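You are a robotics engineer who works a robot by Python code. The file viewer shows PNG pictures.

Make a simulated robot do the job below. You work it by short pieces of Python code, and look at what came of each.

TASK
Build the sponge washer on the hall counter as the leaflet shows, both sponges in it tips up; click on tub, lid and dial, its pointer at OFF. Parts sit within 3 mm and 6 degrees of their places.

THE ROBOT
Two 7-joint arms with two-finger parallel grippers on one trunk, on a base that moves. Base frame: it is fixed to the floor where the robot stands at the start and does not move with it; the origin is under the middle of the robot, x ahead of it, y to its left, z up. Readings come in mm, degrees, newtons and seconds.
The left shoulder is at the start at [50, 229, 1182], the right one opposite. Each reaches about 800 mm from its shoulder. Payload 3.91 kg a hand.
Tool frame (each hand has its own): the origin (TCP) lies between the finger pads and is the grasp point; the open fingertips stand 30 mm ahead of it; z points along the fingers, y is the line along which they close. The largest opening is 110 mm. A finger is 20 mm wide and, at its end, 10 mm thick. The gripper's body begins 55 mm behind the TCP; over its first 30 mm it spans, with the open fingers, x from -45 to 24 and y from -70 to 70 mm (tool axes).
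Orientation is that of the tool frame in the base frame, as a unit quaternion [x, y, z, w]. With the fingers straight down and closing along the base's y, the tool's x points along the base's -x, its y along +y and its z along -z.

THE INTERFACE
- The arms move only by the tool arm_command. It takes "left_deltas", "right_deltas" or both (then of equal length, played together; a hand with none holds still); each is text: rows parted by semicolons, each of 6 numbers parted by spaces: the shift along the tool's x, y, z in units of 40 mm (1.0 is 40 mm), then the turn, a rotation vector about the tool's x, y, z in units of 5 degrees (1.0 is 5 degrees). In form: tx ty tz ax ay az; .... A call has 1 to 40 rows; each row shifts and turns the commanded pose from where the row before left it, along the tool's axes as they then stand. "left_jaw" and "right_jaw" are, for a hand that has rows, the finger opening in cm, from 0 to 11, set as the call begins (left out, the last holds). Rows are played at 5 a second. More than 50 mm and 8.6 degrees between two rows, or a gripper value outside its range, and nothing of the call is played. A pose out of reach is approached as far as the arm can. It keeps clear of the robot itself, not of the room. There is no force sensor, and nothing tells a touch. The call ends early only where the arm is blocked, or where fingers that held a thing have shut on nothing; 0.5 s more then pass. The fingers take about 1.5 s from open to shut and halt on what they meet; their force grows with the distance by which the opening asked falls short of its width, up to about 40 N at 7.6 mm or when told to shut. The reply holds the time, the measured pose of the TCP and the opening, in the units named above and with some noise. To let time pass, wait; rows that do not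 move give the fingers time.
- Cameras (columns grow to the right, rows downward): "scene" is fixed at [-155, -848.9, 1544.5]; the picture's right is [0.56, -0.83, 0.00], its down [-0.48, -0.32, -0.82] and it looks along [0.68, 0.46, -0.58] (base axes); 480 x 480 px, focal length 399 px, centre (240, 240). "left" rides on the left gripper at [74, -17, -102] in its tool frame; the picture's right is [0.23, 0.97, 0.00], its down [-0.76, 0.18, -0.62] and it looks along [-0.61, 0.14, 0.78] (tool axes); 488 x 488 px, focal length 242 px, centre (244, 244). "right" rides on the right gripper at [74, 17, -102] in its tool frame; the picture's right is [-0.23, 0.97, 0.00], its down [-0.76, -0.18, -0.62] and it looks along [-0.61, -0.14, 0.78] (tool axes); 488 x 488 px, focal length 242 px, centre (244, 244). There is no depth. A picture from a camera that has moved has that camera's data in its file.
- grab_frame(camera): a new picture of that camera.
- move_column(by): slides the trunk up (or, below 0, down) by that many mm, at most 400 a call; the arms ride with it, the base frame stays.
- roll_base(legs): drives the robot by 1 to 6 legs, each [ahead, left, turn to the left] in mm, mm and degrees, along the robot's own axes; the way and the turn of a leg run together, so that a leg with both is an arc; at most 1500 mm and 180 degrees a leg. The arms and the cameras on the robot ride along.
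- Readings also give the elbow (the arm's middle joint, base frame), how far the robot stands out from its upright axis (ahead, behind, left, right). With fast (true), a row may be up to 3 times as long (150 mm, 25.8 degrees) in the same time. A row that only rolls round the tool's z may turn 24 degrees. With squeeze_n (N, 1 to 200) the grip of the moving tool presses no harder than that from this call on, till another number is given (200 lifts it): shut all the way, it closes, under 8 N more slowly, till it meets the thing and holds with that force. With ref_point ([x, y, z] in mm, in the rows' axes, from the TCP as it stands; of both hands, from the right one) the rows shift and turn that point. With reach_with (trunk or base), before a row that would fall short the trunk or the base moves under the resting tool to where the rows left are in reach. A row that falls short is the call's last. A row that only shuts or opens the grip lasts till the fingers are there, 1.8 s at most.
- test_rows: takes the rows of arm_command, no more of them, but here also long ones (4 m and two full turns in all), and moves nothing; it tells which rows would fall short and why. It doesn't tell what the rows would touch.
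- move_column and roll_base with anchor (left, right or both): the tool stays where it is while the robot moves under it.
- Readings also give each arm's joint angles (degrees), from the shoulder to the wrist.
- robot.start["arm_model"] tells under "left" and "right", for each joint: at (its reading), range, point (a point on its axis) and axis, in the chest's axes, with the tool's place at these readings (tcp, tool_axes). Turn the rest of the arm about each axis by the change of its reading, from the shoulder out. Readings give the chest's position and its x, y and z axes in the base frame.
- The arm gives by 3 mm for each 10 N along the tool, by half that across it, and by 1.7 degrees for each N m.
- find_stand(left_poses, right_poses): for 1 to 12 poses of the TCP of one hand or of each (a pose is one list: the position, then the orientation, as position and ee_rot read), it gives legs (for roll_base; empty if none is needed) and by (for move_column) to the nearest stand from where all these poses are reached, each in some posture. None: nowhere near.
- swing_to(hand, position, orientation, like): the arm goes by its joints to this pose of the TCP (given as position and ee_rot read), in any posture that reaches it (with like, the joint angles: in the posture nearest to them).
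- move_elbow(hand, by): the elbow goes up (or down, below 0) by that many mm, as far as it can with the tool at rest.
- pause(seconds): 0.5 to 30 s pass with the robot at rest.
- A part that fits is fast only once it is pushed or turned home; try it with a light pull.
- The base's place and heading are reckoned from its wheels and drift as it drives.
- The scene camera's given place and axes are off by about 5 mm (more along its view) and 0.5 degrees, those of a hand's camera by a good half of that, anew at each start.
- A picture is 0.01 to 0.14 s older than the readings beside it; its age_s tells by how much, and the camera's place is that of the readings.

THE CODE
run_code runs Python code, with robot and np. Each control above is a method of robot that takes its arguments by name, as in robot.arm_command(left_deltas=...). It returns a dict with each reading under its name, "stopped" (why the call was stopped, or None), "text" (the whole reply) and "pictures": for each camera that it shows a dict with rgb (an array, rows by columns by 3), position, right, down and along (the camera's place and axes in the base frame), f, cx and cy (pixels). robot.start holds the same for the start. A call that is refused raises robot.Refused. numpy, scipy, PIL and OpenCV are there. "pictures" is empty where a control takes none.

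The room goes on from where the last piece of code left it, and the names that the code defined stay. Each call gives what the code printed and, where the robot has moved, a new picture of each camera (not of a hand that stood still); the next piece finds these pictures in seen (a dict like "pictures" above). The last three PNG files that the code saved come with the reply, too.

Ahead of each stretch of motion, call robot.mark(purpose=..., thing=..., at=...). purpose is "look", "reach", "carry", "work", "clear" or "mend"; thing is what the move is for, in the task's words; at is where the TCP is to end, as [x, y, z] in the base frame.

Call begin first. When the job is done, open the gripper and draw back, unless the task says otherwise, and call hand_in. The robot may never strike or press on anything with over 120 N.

Request:
begin()

```text
The code runs in /workdir/runs/start0.
clock: 0.0
left_position: [284.0, -48.7, 1206.8]
left_ee_rot: [0.0, 1.0, -0.001, 0.0]
left_gripper_width: 109.9
left_joint angles: [110.4, 3.4, -67.8, 100.0, -64.6, 107.9, -75.3]
left_elbow: [339.4, 228.2, 1296.8]
right_position: [270.6, -398.2, 1164.0]
right_ee_rot: [0.0, 1.0, 0.0, 0.0]
right_gripper_width: 109.9
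right_joint angles: [36.5, 103.8, -6.6, 122.8, 117.1, -108.5, 32.0]
right_elbow: [23.4, -531.1, 1253.6]
trunk travel left (down, up): [-402.0, 101.0]
robot x, y, heading: [2.4, 0.1, -0.1]
stands out: [403.0, 295.0, 295.0, 599.0]
chest position: [0.6, -0.1, 1181.8]
chest axes: [[1.0, 0.0, 0.0], [0.0, 1.0, 0.0], [0.0, 0.0, 1.0]]
at 0 s; pictures: scene, right, left
```

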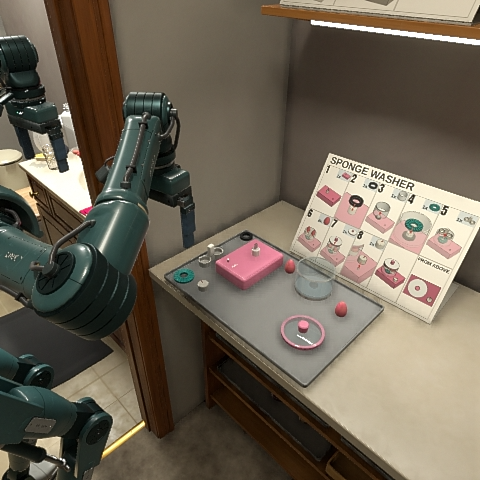

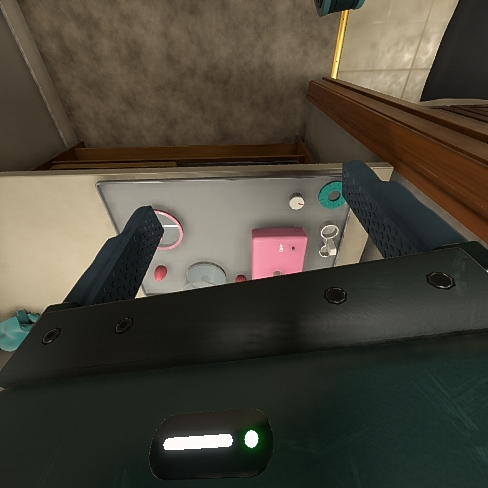

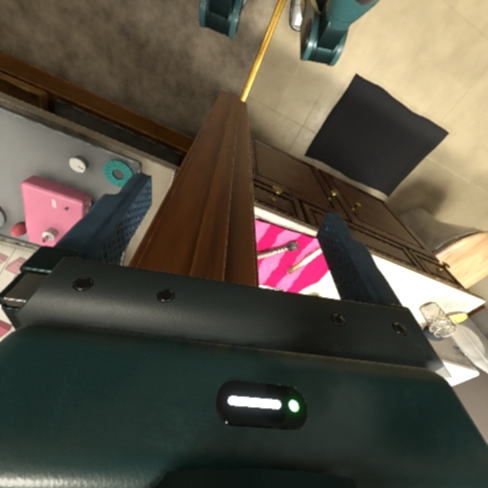

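```python
from PIL import Image
import cv2, os
S=robot.start
print(S.keys())
for k,p in S['pictures'].items():
    print(k,{a:b for a,b in p.items() if a!='rgb'})
print(S['arm_model'])
def crop(p,box,s,name):
    rgb=p['rgb'] if isinstance(p,dict) else p
    im=Image.fromarray(np.asarray(rgb).astype(np.uint8)).crop(box)
    im=im.resize((im.width*s,im.height*s),Image.LANCZOS); im.save(name)
crop(S['pictures']['scene'],(280,140,480,330),5,'a.png')
crop(S['pictures']['scene'],(160,215,390,395),4,'b.png')
print(os.listdir('.'))
```

```text
dict_keys(['stopped', 'text', 'clock', 'left_position', 'left_ee_rot', 'left_gripper_width', 'left_joint angles', 'left_elbow', 'right_position', 'right_ee_rot', 'right_gripper_width', 'right_joint angles', 'right_elbow', 'trunk travel left (down, up)', 'robot x, y, heading', 'stands out', 'chest position', 'chest axes', 'pictures', 'arm_model'])
scene {'position': array([-155. , -848.9, 1544.5]), 'right': array([ 0.5619, -0.8272,  0.    ]), 'down': array([-0.4777, -0.3245, -0.8164]), 'along': array([ 0.6753,  0.4587, -0.5775]), 'f': 398.9, 'cx': 240.0, 'cy': 240.0, 'age_s': 0.027}
right {'position': array([ 197.4, -379.5, 1266.3]), 'right': array([2.263e-01, 9.740e-01, 7.000e-04]), 'down': array([ 0.7612, -0.1773,  0.6237]), 'along': array([ 0.6076, -0.1406, -0.7817]), 'f': 241.8, 'cx': 244.0, 'cy': 244.0, 'age_s': 0.045}
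left {'position': array([ 211.7,  -65.9, 1309. ]), 'right': array([-2.291e-01,  9.735e-01, -8.000e-04]), 'down': array([0.7611, 0.1796, 0.6232]), 'along': array([ 0.6068,  0.1422, -0.782 ]), 'f': 241.8, 'cx': 244.0, 'cy': 244.0, 'age_s': 0.042}
{'left': {'at': [110.41, 3.42, -67.79, 100.0, -64.64, 107.89, -75.29], 'range': [[-66.0, 170.0], [-23.0, 147.0], [-147.0, 147.0], [2.0, 144.0], [-164.0, 164.0], [-115.0, 115.0], [-172.0, 172.0]], 'point': [[50.0, 164.6, 0.0], [50.0, 229.0, 0.0], [137.0, 234.5, 32.4], [338.4, 229.0, 115.4], [333.4, 138.6, 153.1], [284.2, -49.2, 215.8], [284.2, -49.2, 160.8]], 'axis': [[0.0, -1.0, 0.0], [-0.3487, 0.0, 0.9372], [-0.9355, -0.0597, -0.3481], [0.344, -0.3774, -0.8598], [0.2414, 0.9205, -0.3074], [0.9673, -0.2536, 0.0001], [-0.0001, 0.0002, 1.0]], 'slides': [False, False, False, False, False, False, False], 'tcp': [284.2, -49.2, 25.8], 'tool_axes': [[-1.0, -0.0004, -0.0001], [-0.0004, 1.0, -0.0002], [0.0001, -0.0002, -1.0]]}, 'right': {'at': [36.47, 103.76, -6.65, 122.82, 117.08, -108.45, 32.01], 'range': [[-66.0, 170.0], [-23.0, 147.0], [-147.0, 147.0], [2.0, 144.0], [-164.0, 164.0], [-115.0, 115.0], [-172.0, 172.0]], 'point': [[50.0, -164.6, 0.0], [50.0, -229.0, 0.0], [36.9, -319.3, 17.8], [23.5, -530.7, 69.3], [107.7, -499.0, 108.3], [271.7, -396.3, 172.9], [271.7, -396.3, 117.9]], 'axis': [[0.0, -1.0, 0.0], [-0.8042, 0.0, -0.5944], [-0.1414, -0.9713, 0.1912], [-0.4804, 0.2362, 0.8446], [0.804, 0.5033, 0.3165], [0.5306, -0.8476, 0.0], [0.0, 0.0001, -1.0]], 'slides': [False, False, False, False, False, False, False], 'tcp': [271.7, -396.3, -17.1], 'tool_axes': [[-1.0, -0.0007, 0.0], [-0.0007, 1.0, 0.0001], [0.0, 0.0001, -1.0]]}}
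['now.json', '.link', '.new', 'a.png', '.mark', '.shown', 'printed.txt', 'pics', 'b.png']
at 0 s; pictures: a.png, b.png
```

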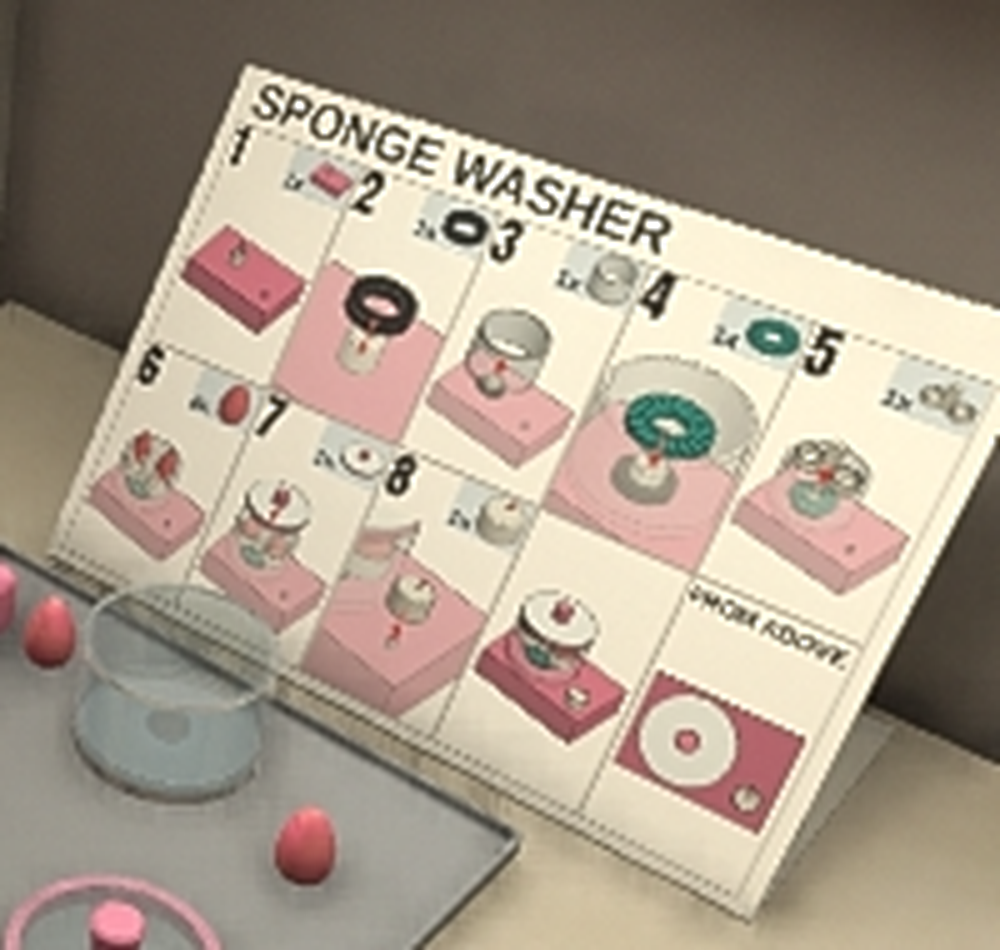

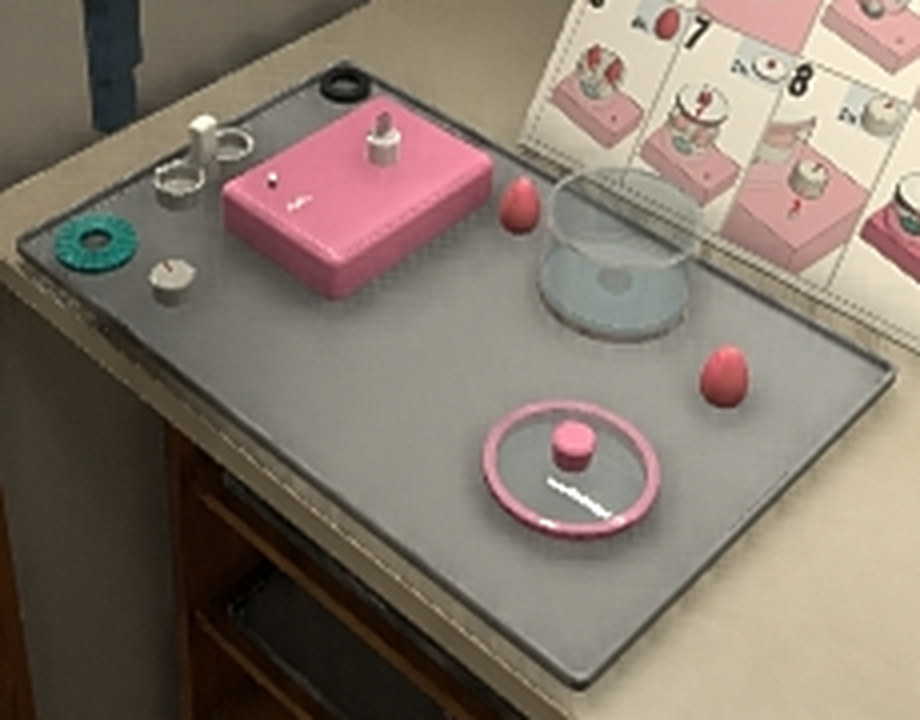

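```python
def grab(cam,n=1):
    acc=None
    for i in range(n):
        r=robot.grab_frame(camera=cam); p=r['pictures'][cam]
        a=np.asarray(p['rgb']).astype(np.float32)
        acc=a if acc is None else acc+a
    p=dict(p); p['rgb']=np.clip(acc/n,0,255); p['r']=r
    return p
import time
t=time.time()
P0={c:grab(c,6) for c in ['scene','right','left']}
print(time.time()-t, P0['left']['r']['text'])
crop(P0['right'],(130,160,370,310),5,'a.png')
crop(P0['left'],(0,130,160,280),6,'b.png')
crop(P0['scene'],(165,222,305,302),8,'c.png')
```

```text
9.757916450500488 taken
at 0 s; pictures: a.png, b.png, c.png
```

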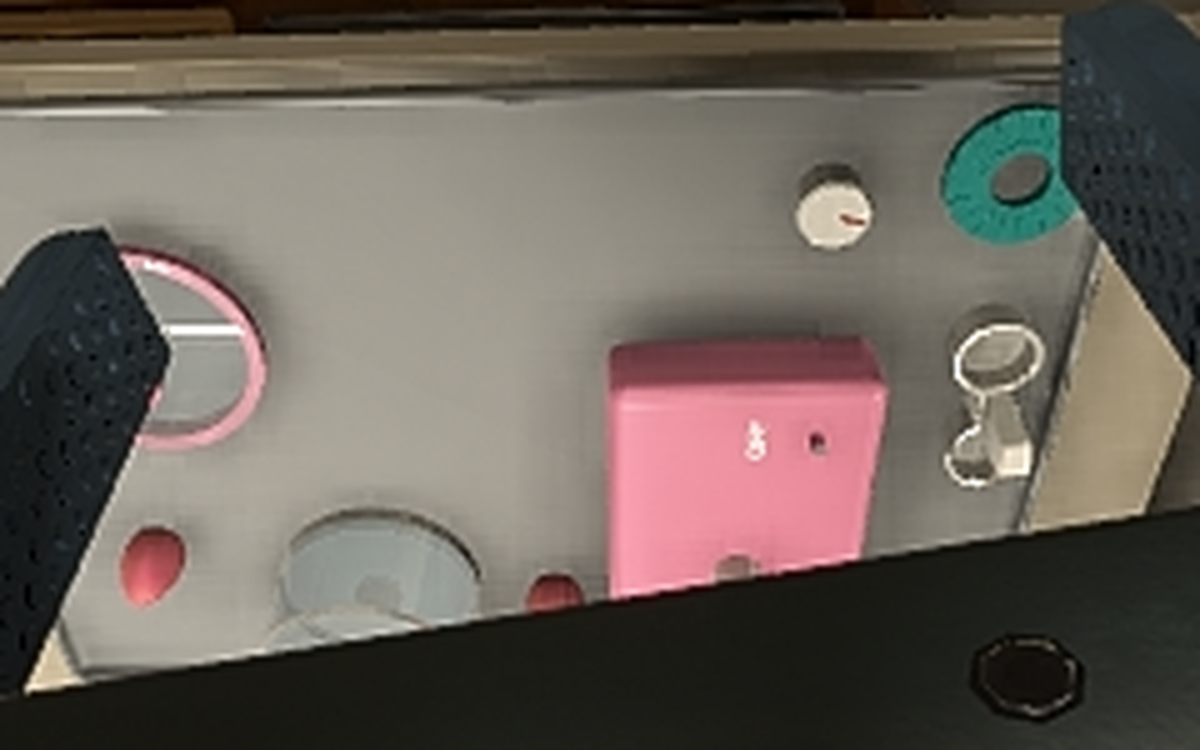

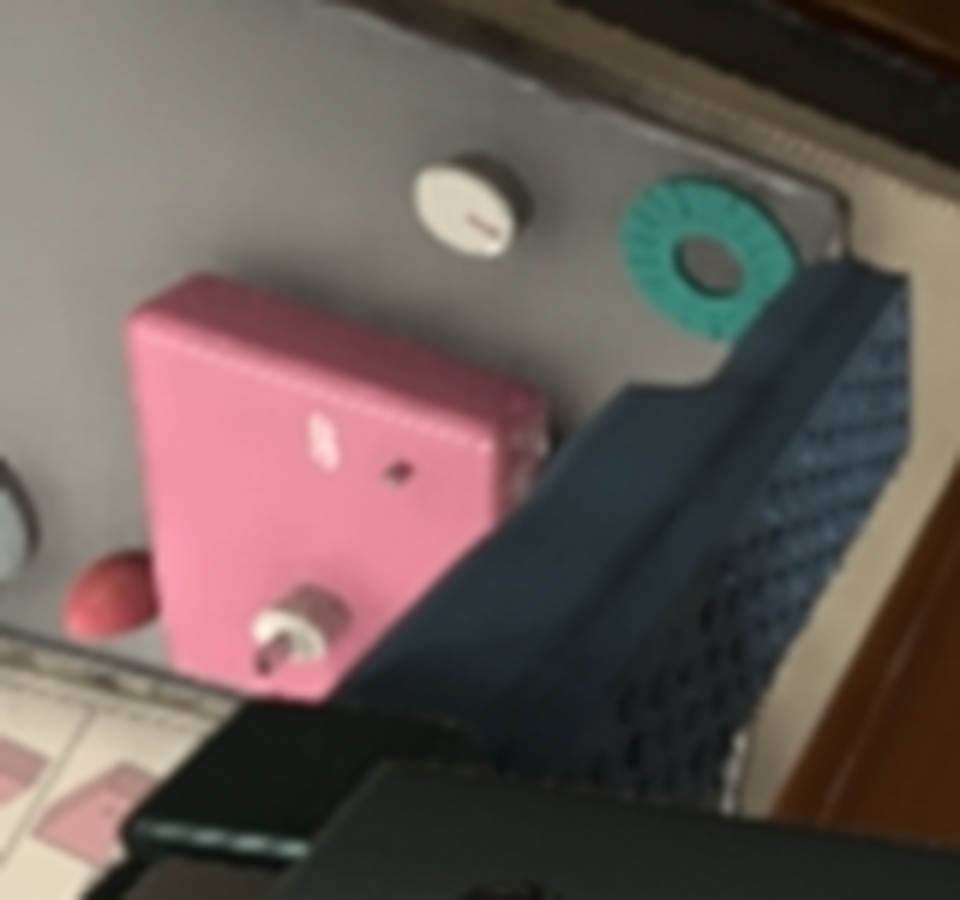

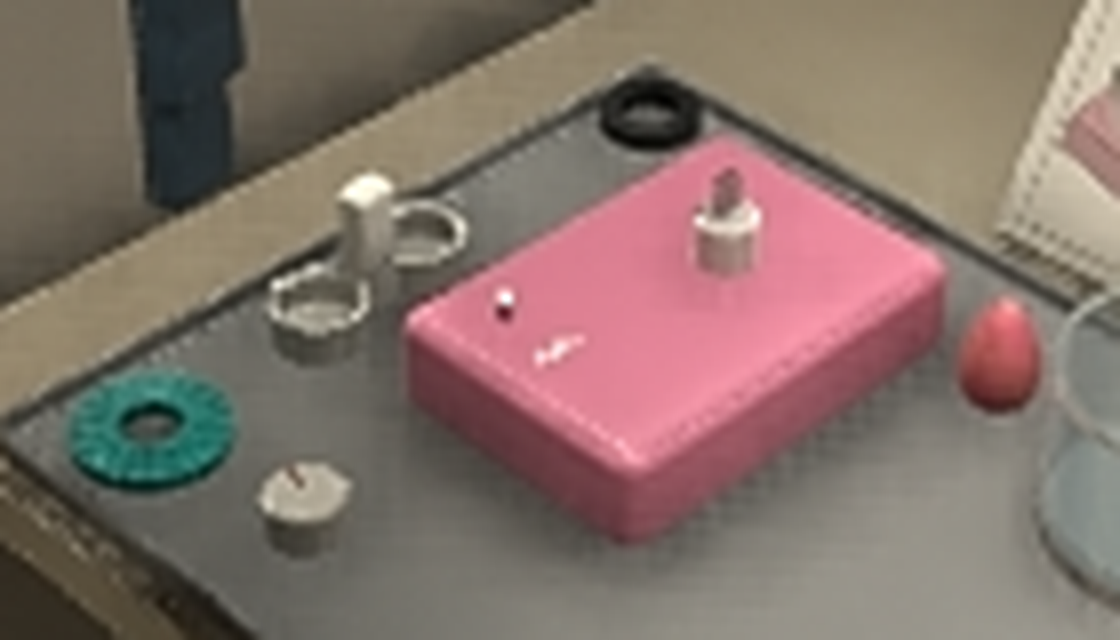

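```python
from scipy.spatial.transform import Rotation as Rot
from scipy.optimize import least_squares
np.set_printoptions(precision=2,suppress=True,linewidth=150)
def ray(p,u,v):
    d=p['along']+p['right']*(u-p['cx'])/p['f']+p['down']*(v-p['cy'])/p['f']
    return np.array(p['position'],float),d/np.linalg.norm(d)
def onz(p,u,v,z):
    o,d=ray(p,u,v); return o+d*(z-o[2])/d[2]
def proj(p,X):
    X=np.asarray(X,float)-p['position']; z=X@p['along']
    return np.stack([p['cx']+p['f']*(X@p['right'])/z,p['cy']+p['f']*(X@p['down'])/z],-1)
def tri(obs):
    A=np.zeros((3,3));b=np.zeros(3)
    for p,u,v in obs:
        o,d=ray(p,u,v);M=np.eye(3)-np.outer(d,d);A+=M;b+=M@o
    X=np.linalg.solve(A,b)
    return X,[proj(p,X)-[u,v] for p,u,v in obs]
s=lambda x,y:(P0['scene'],165+x/8,222+y/8)
r=lambda x,y:(P0['right'],130+x/5,160+y/5)
l=lambda x,y:(P0['left'],x/6,130+y/6)
for n,o in dict(dial=[s(305,490),r(833,215),l(465,211)],disc=[s(152,424),r(1020,177),l(706,263)],pin=[s(505,298),r(818,444),l(397,474)],off=[s(558,350),r(757,441),l(323,441)],shaft=[s(728,175),l(266,664)],boss=[s(728,216),l(290,636)],post=[s(366,191),r(1015,461)],c1=[s(630,468),r(618,398),l(138,325)],c2=[s(410,320),r(880,388),l(497,440)],cup1=[s(318,298),r(998,358)],cup2=[s(420,230),r(980,457)]).items():
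    print(n,*tri(o))
crop(P0['scene'],(290,150,390,260),10,'a.png')
crop(P0['scene'],(370,170,480,280),10,'b.png')
crop(P0['scene'],(330,220,450,320),9,'c.png')
```

```text
dial [ 441.73 -332.23  857.19] [array([ 1.45, -1.55]), array([0.33, 0.38]), array([ 0.91, -3.17])]
disc [ 445.59 -262.26  850.11] [array([ 1.19, -1.76]), array([-0.54,  0.5 ]), array([ 1.37, -3.08])]
pin [ 525.33 -351.67  890.09] [array([ 1.01, -1.31]), array([0.33, 0.16]), array([ 0.66, -2.33])]
off [ 521.82 -376.21  883.66] [array([ 1.2 , -2.01]), array([-0.16, -0.44]), array([ 1.06, -2.5 ])]
shaft [ 596.34 -393.31  915.83] [array([ 0.75, -1.48]), array([ 0.8 , -2.08])]
boss [ 595.67 -394.57  900.16] [array([ 0.87, -1.66]), array([ 0.88, -2.31])]
post [ 548.91 -274.17  887.9 ] [array([ 0.75, -1.13]), array([-0.08, -1.9 ])]
c1 [ 492.13 -426.42  878.52] [array([ 1.81, -2.21]), array([ 0.65, -0.15]), array([ 0.79, -3.64])]
c2 [ 510.88 -323.57  879.03] [array([ 1.34, -1.69]), array([0.35, 0.  ]), array([ 0.83, -2.82])]
cup1 [ 522.13 -271.37  854.95] [array([ 0.63, -0.71]), array([ 0.1, -1.3])]
cup2 [ 568.75 -281.59  861.24] [array([ 0.66, -0.99]), array([-0.05, -1.6 ])]
at 0 s; pictures: a.png, b.png, c.png
```

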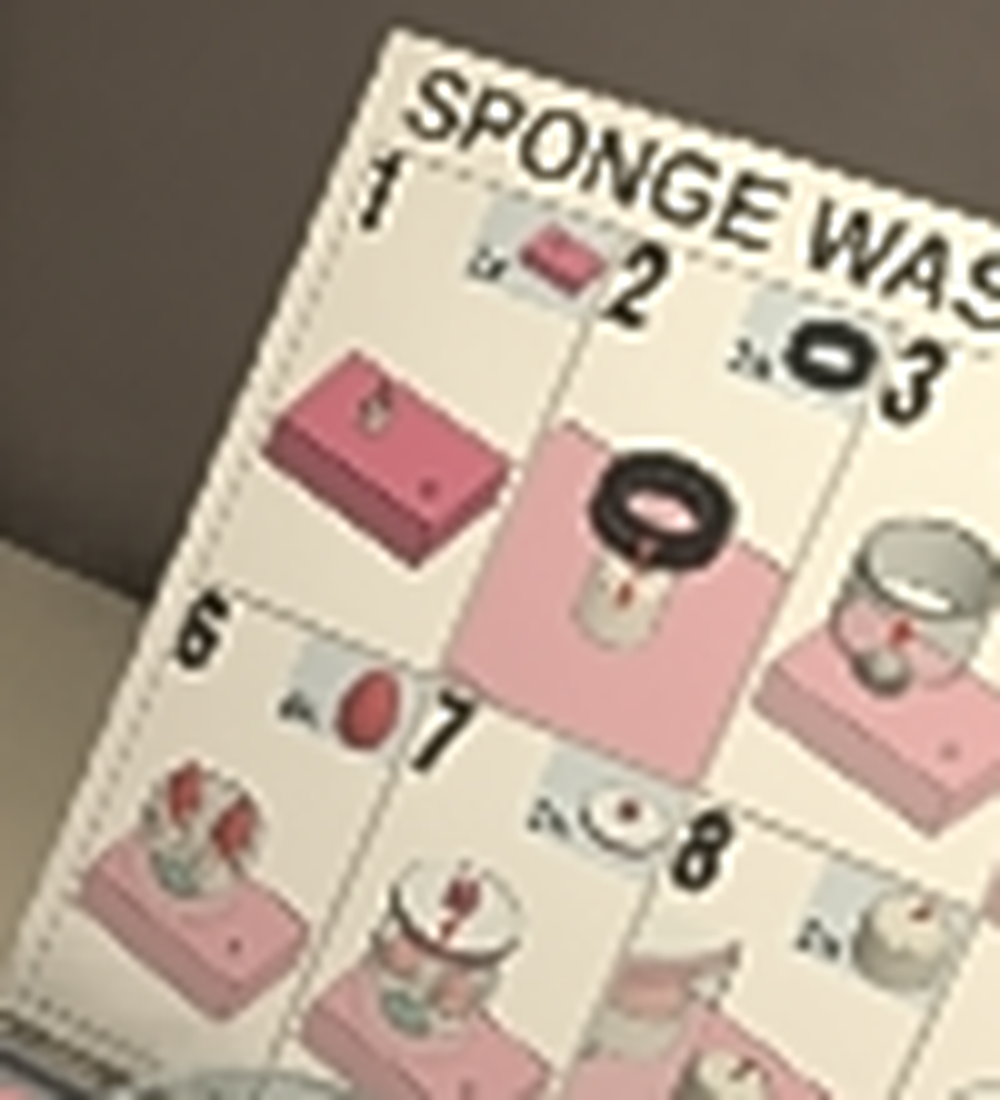

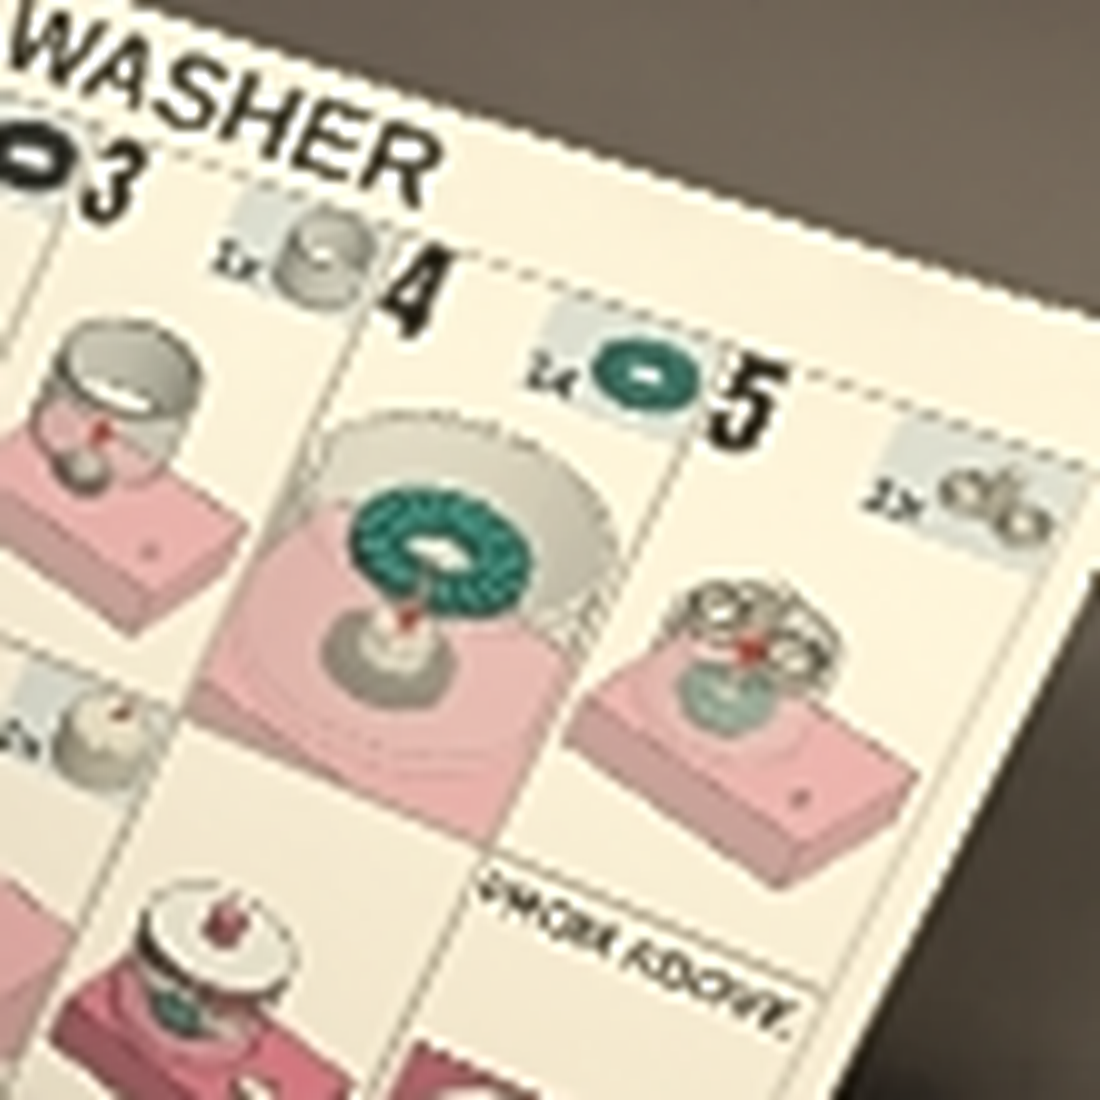

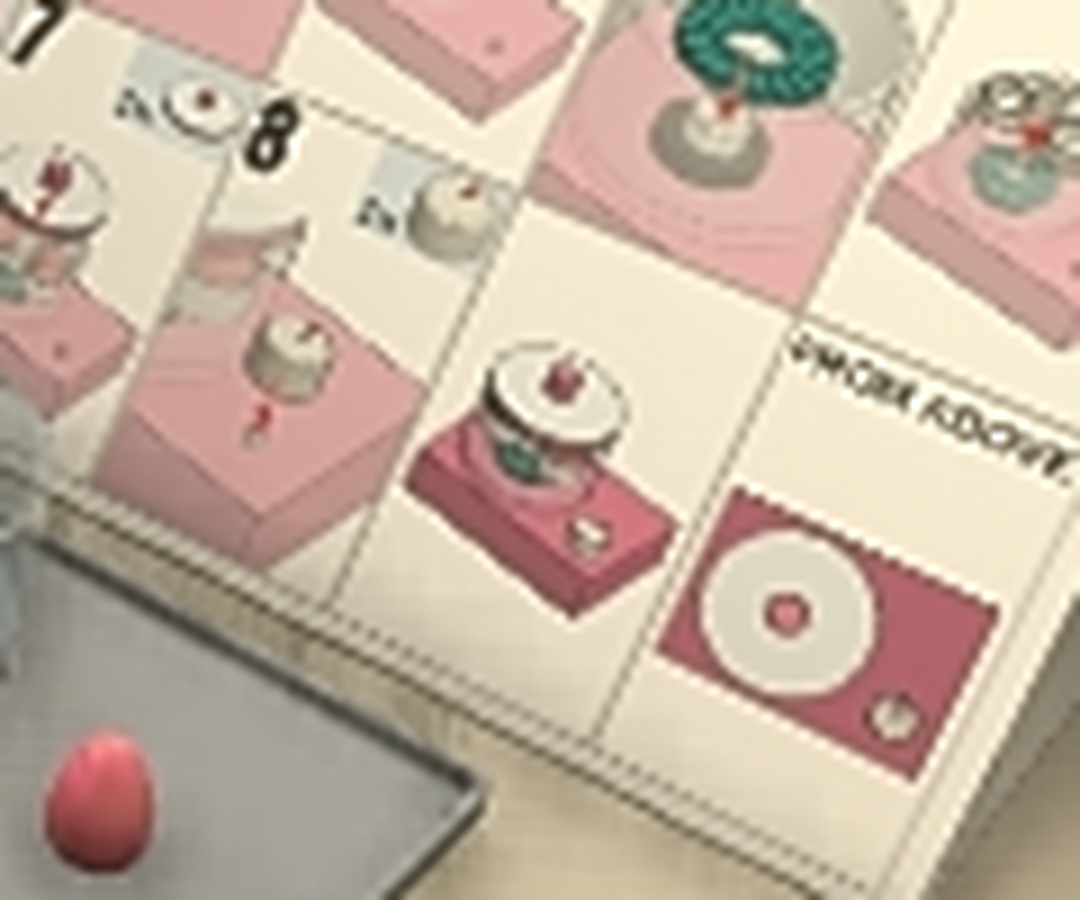

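```python
crop(P0['scene'],(0,0,480,480),2,'a.png')
crop(P0['right'],(0,0,488,330),3,'b.png')
crop(P0['left'],(0,0,488,330),3,'c.png')
sc=P0['scene']
for n,(u,v,z) in dict(ring=(246.3,235.8,850),tub=(313.8,285,847),sp1=(290,269,858),sp2=(341,311,858),lidknob=(303.5,324.5,870),lid=(303,332,852),cornerFL=(149,270,843),cornerBL=(281,200,843),matFL=(164,276,845),matBL=(246,230,845),matBR=(384,308,845),matFR=(305,387,845),leafL=(290,251,843),leafR=(430,323,843)).items():
    print(n,onz(sc,u,v,z))
```

```text
ring [ 686.36 -300.71  850.  ]
tub [ 600.59 -568.63  847.  ]
sp1 [ 611.43 -491.64  858.  ]
sp2 [ 540.75 -667.02  858.  ]
lidknob [ 441.41 -616.76  870.  ]
lid [ 436.29 -619.92  852.  ]
cornerFL [ 406.28 -164.85  843.  ]
cornerBL [ 950.33 -273.96  843.  ]
matFL [ 409.1  -218.32  845.  ]
matBL [ 718.67 -278.29  845.  ]
matBR [ 622.62 -746.64  845.  ]
matFR [ 315.52 -686.18  845.  ]
leafL [ 701.46 -444.3   843.  ]
leafR [ 636.77 -851.55  843.  ]
at 0 s; pictures: a.png, b.png, c.png
```

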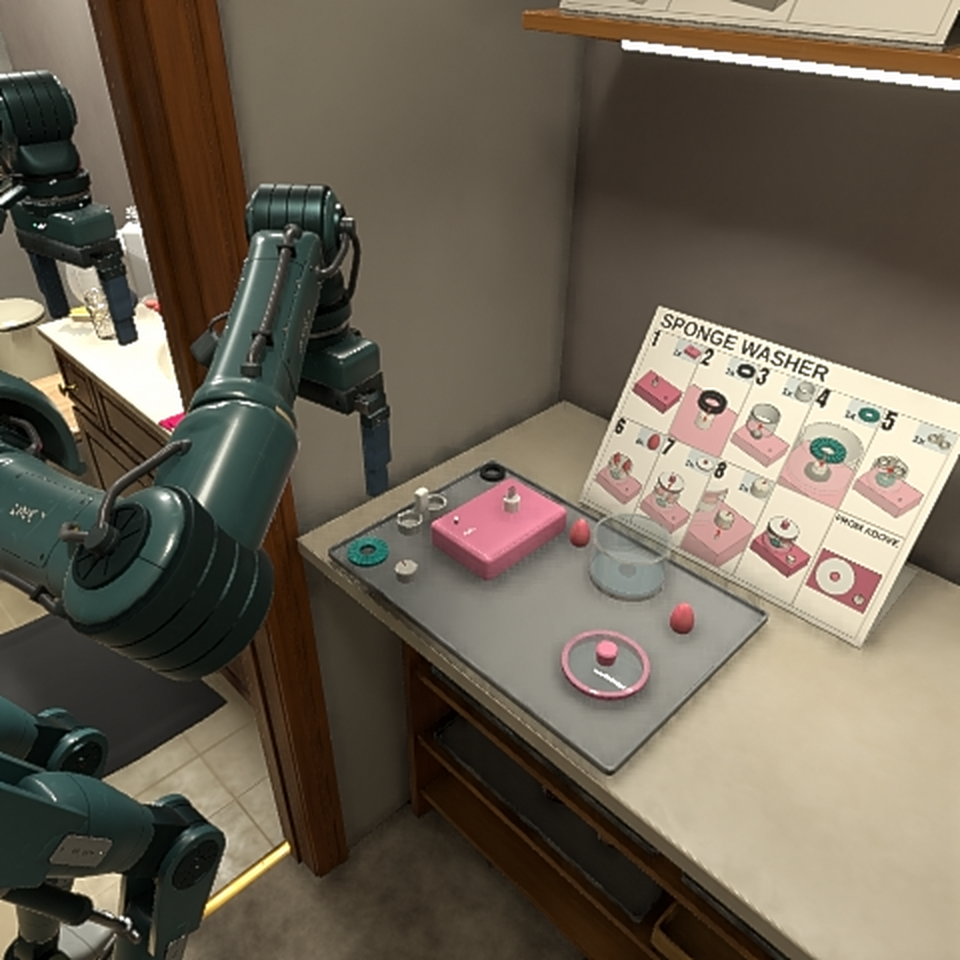

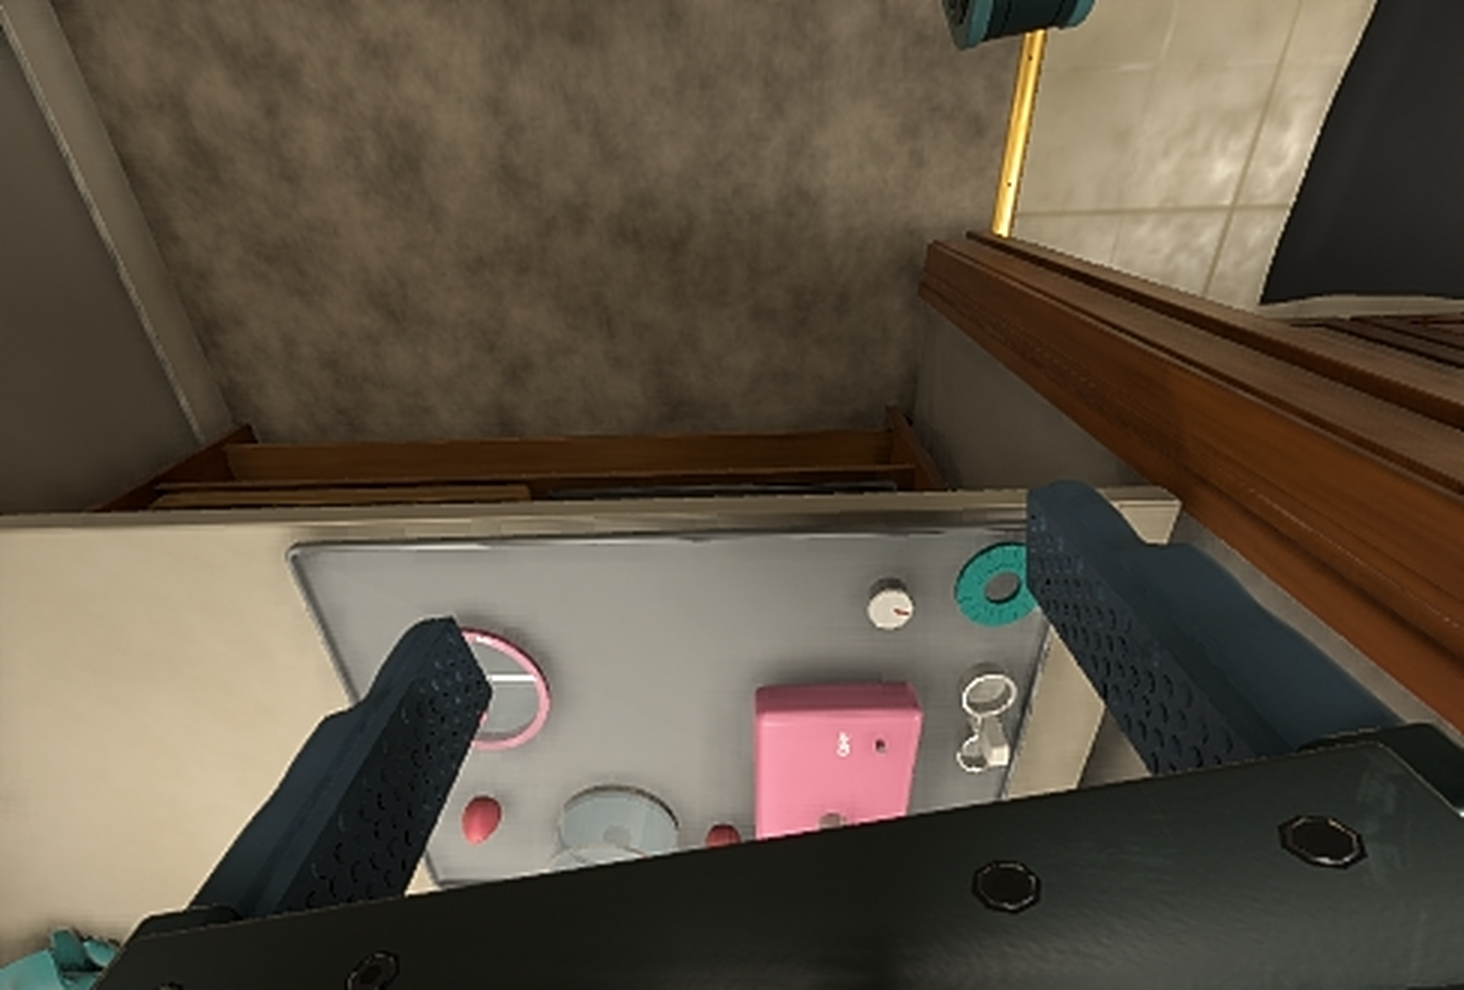

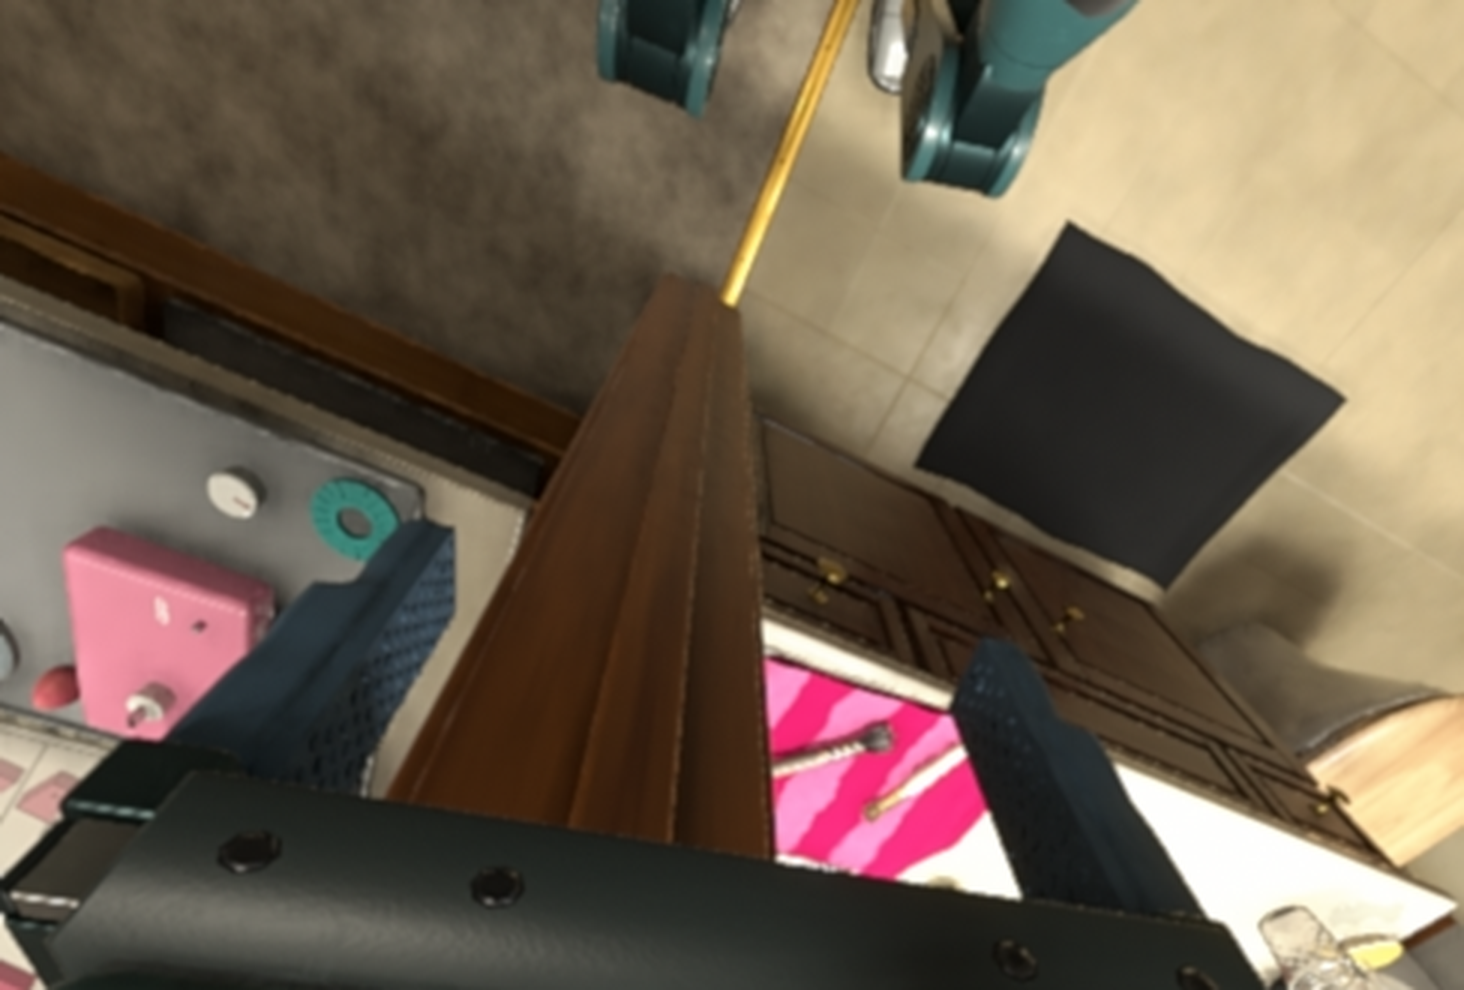

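```python
def Ryaw(yaw): return Rot.from_euler('z',yaw,degrees=True)*Rot.from_quat([0,1,0,0])
def pose(p,yaw): return [float(x) for x in list(p)+list(Ryaw(yaw).as_quat())]
poses=[pose((686,-301,877),79),pose((686,-301,980),79),pose((596,-394,910),79),pose((596,-394,1040),79),pose((600,-568,900),60),pose((445,-262,877),79),pose((548,-275,890),79),pose((611,-491,880),0),pose((540,-667,880),0),pose((438,-618,890),0),pose((442,-332,878),-60),pose((525,-352,915),120)]
print(robot.find_stand(right_poses=poses)['text'])
pr,pl=P0['right'],P0['left']
for n,(p,u,v) in dict(j1=(pr,932/3,241/3),j2=(pr,920/3,292/3),j3=(pr,1002/3,236/3),j1l=(pl,665/3,273/3),j3l=(pl,730/3,305/3),j4l=(pl,742/3,308/3),cabL=(pr,890/3,406/3),cabR=(pr,248/3,424/3),js=(sc,320/2,876/2),js2=(sc,348/2,860/2),foot=(pl,885/3,92/3)).items():
    print(n,onz(p,u,v,0))
for i in range(4):
    r_=robot.grab_frame(camera='right'); p=r_['pictures']['right']; print(p['position'],p['along']*100,p['right']*100,list(r_.keys()))
```

```text
legs: [[75.0, -300.0, 0.0], [0.0, 0.0, 30.0]]
by: 0.0
j1 [ 360.21 -118.65    0.  ]
j2 [ 420.71 -139.99    0.  ]
j3 [377.04 -19.75   0.  ]
j1l [ 374.59 -134.18    0.  ]
j3l [393.34 -27.39   0.  ]
j4l [393.01  -8.07   0.  ]
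cabL [ 572.82 -199.15    0.  ]
cabR [  358.75 -1244.5      0.  ]
js [ 356.56 -120.41    0.  ]
js2 [ 412.06 -144.06    0.  ]
foot [100.63 119.91   0.  ]
[ 197.4 -379.5 1266.3] [ 60.76 -14.06 -78.17] [22.63 97.4   0.07] ['stopped', 'text', 'taken', 'pictures']
[ 197.4 -379.5 1266.3] [ 60.76 -14.06 -78.17] [22.63 97.4   0.07] ['stopped', 'text', 'taken', 'pictures']
[ 197.4 -379.5 1266.3] [ 60.76 -14.06 -78.17] [22.63 97.4   0.07] ['stopped', 'text', 'taken', 'pictures']
[ 197.4 -379.5 1266.3] [ 60.76 -14.06 -78.17] [22.63 97.4   0.07] ['stopped', 'text', 'taken', 'pictures']
at 0 s; pictures: scene
```

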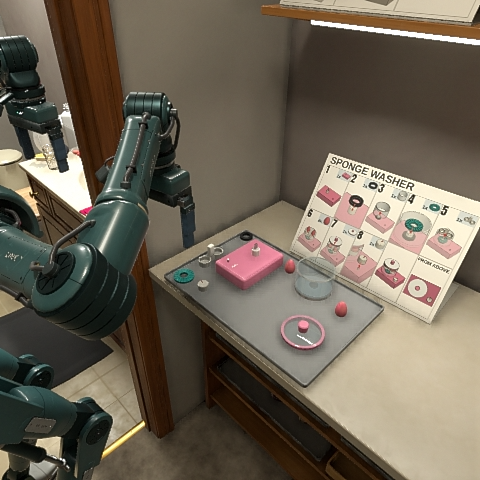

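```python
AM=S['arm_model']['right']
def fk(q,am=AM,pts=False):
    R=np.eye(3);t=np.zeros(3);out=[]
    for i in range(7):
        a=np.array(am['axis'][i]);a/=np.linalg.norm(a);p=np.array(am['point'][i])
        out.append(R@p+t)
        Ri=Rot.from_rotvec(a*np.radians(q[i]-am['at'][i])).as_matrix()
        t=t+R@(p-Ri@p);R=R@Ri
    T=R@np.array(am['tcp'])+t; Rt=R@np.array(am['tool_axes']).T
    return (T,Rt,out) if pts else (T,Rt)
lo=np.array(AM['range'])[:,0];hi=np.array(AM['range'])[:,1]
def ik(p,Rm,q0,w=0.02):
    def f(q):
        T,Rt=fk(q); return np.r_[T-p,Rot.from_matrix(Rt@Rm.T).as_rotvec()*300,w*(q-q0)]
    s_=least_squares(f,np.clip(q0,lo+3.1,hi-3.1),bounds=(lo+3,hi-3)); return s_.x,np.linalg.norm(s_.fun[:6])
def check(st,poses):
    Rb=Rot.from_euler('z',st[2],degrees=True).as_matrix();c=np.array([st[0],st[1],st[3]])
    q=np.array(AM['at'])
    for P in poses:
        p=Rb.T@(np.array(P[:3])-c);Rm=Rb.T@Rot.from_quat(P[3:]).as_matrix()
        T,Rt=fk(q);dr=Rot.from_matrix(Rm@Rt.T).as_rotvec()
        for a in np.linspace(0,1,6)[1:]:
            q,e=ik(T+(p-T)*a,Rot.from_rotvec(dr*a).as_matrix()@Rt,q)
        print(np.round(P[:3]),np.round(q),round(e,1),'elbow',np.round(Rb@fk(q,pts=True)[2][3]+c))
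for st in [(0,-200,30,1182),(10,-170,25,1182)]:
    print(st);check(st,poses)
```

```text
(0, -200, 30, 1182)
[ 686. -301.  877.] [ 59.  48. -56.  61.  68. -89. -42.] 0.0 elbow [ 436. -467. 1079.]
[ 686. -301.  980.] [  69.   51.  -54.   66.   69. -102.  -40.] 0.0 elbow [ 445. -472. 1117.]
[ 596. -394.  910.] [ 47.  76. -53.  94.  80. -85. -34.] 0.0 elbow [ 372. -592. 1128.]
[ 596. -394. 1040.] [  61.   76.  -46.   95.   84. -106.  -33.] 0.0 elbow [ 380. -588. 1150.]
[ 600. -568.  900.] [ 42.  92. -62.  80.  95. -71. -42.] 0.0 elbow [ 323. -637. 1184.]
[ 445. -262.  877.] [ 47.  66. -64. 122.  69. -87.   4.] 0.0 elbow [ 391. -557. 1091.]
[ 548. -275.  890.] [ 53.  63. -62. 102.  73. -88. -14.] 0.0 elbow [ 406. -539. 1095.]
[ 611. -491.  880.] [ 44.  83. -59.  84.  87. -75.  29.] 0.0 elbow [ 350. -616. 1150.]
[ 540. -667.  880.] [ 39. 104. -76.  79. 110. -57.   1.] 0.0 elbow [ 284. -653. 1228.]
[ 438. -618.  890.] [ 36. 120. -83. 109. 104. -44.  15.] 0.0 elbow [ 229. -654. 1294.]
[ 442. -332.  878.] [ 41.  81. -63. 127.  72. -78. 136.] 0.0 elbow [ 353. -611. 1138.]
[ 525. -352.  915.] [ 51.  79. -62. 112.  80. -83. -59.] 0.0 elbow [ 364. -603. 1143.]
(10, -170, 25, 1182)
[ 686. -301.  877.] [ 63.  46. -62.  60.  70. -88. -44.] 0.0 elbow [ 430. -457. 1086.]
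[ 686. -301.  980.] [  72.   48.  -60.   65.   72. -100.  -42.] 0.0 elbow [ 438. -464. 1125.]
[ 596. -394.  910.] [ 54.  72. -59.  92.  79. -86. -37.] 0.0 elbow [ 361. -579. 1125.]
[ 596. -394. 1040.] [  67.   73.  -53.   93.   84. -106.  -36.] 0.0 elbow [ 370. -576. 1151.]
[ 600. -568.  900.] [ 49.  86. -63.  77.  91. -76. -46.] 0.0 elbow [ 314. -621. 1164.]
[ 445. -262.  877.] [ 50.  65. -68. 123.  69. -86.   1.] 0.0 elbow [ 375. -553. 1093.]
[ 548. -275.  890.] [ 57.  61. -66. 102.  74. -88. -16.] 0.0 elbow [ 393. -532. 1097.]
[ 611. -491.  880.] [ 49.  78. -62.  81.  84. -77.  26.] 0.0 elbow [ 339. -600. 1138.]
[ 540. -667.  880.] [ 41.  98. -72.  75. 106. -62.  -1.] 0.0 elbow [ 272. -642. 1205.]
[ 438. -618.  890.] [ 39. 116. -81. 106. 103. -49.  12.] 0.0 elbow [ 210. -647. 1274.]
[ 442. -332.  878.] [ 44.  79. -65. 126.  72. -79. 132.] 0.0 elbow [ 333. -604. 1134.]
[ 525. -352.  915.] [ 55.  77. -65. 110.  80. -84. -62.] 0.0 elbow [ 349. -593. 1138.]
at 0 s; pictures: none, as the robot has not moved
```

```python
robot.mark(purpose="reach",thing="seal ring of the sponge washer",at=[427,-353,1164])
last=robot.roll_base(legs=[[-86,-175,36]])
print(last['text'])
V={}
V['a']=grab('right',4)
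print({a:b for a,b in V['a'].items() if a not in('rgb','r')})
crop(V['a'],(0,0,488,330),3,'a.png')
```

```text
clock: 2.5
left_position: [234.4, -65.9, 1207.5]
left_ee_rot: [-0.306, 0.952, 0.0, -0.001]
left_gripper_width: 109.9
left_joint angles: [110.4, 3.4, -67.8, 100.0, -64.6, 107.9, -75.3]
left_elbow: [115.7, 191.9, 1297.2]
right_position: [425.2, -355.3, 1164.6]
right_ee_rot: [-0.307, 0.952, 0.0, 0.0]
right_gripper_width: 109.9
right_joint angles: [36.5, 103.8, -6.6, 122.8, 117.1, -108.5, 32.0]
right_elbow: [299.9, -610.0, 1253.4]
trunk travel left (down, up): [-402.0, 101.0]
robot x, y, heading: [-27.6, -191.7, 35.4]
stands out: [403.0, 295.0, 295.0, 600.0]
chest position: [-26.3, -191.9, 1181.1]
chest axes: [[0.8125, 0.583, 0.0001], [-0.583, 0.8125, 0.0002], [0.0001, -0.0002, 1.0]]
{'position': array([ 355.5, -385.4, 1267.8]), 'right': array([-0.38,  0.92, -0.  ]), 'down': array([0.72, 0.3 , 0.62]), 'along': array([ 0.58,  0.24, -0.78]), 'f': 241.8, 'cx': 244.0, 'cy': 244.0, 'age_s': 0.048}
at 2 s; pictures: scene, right, left, a.png
```

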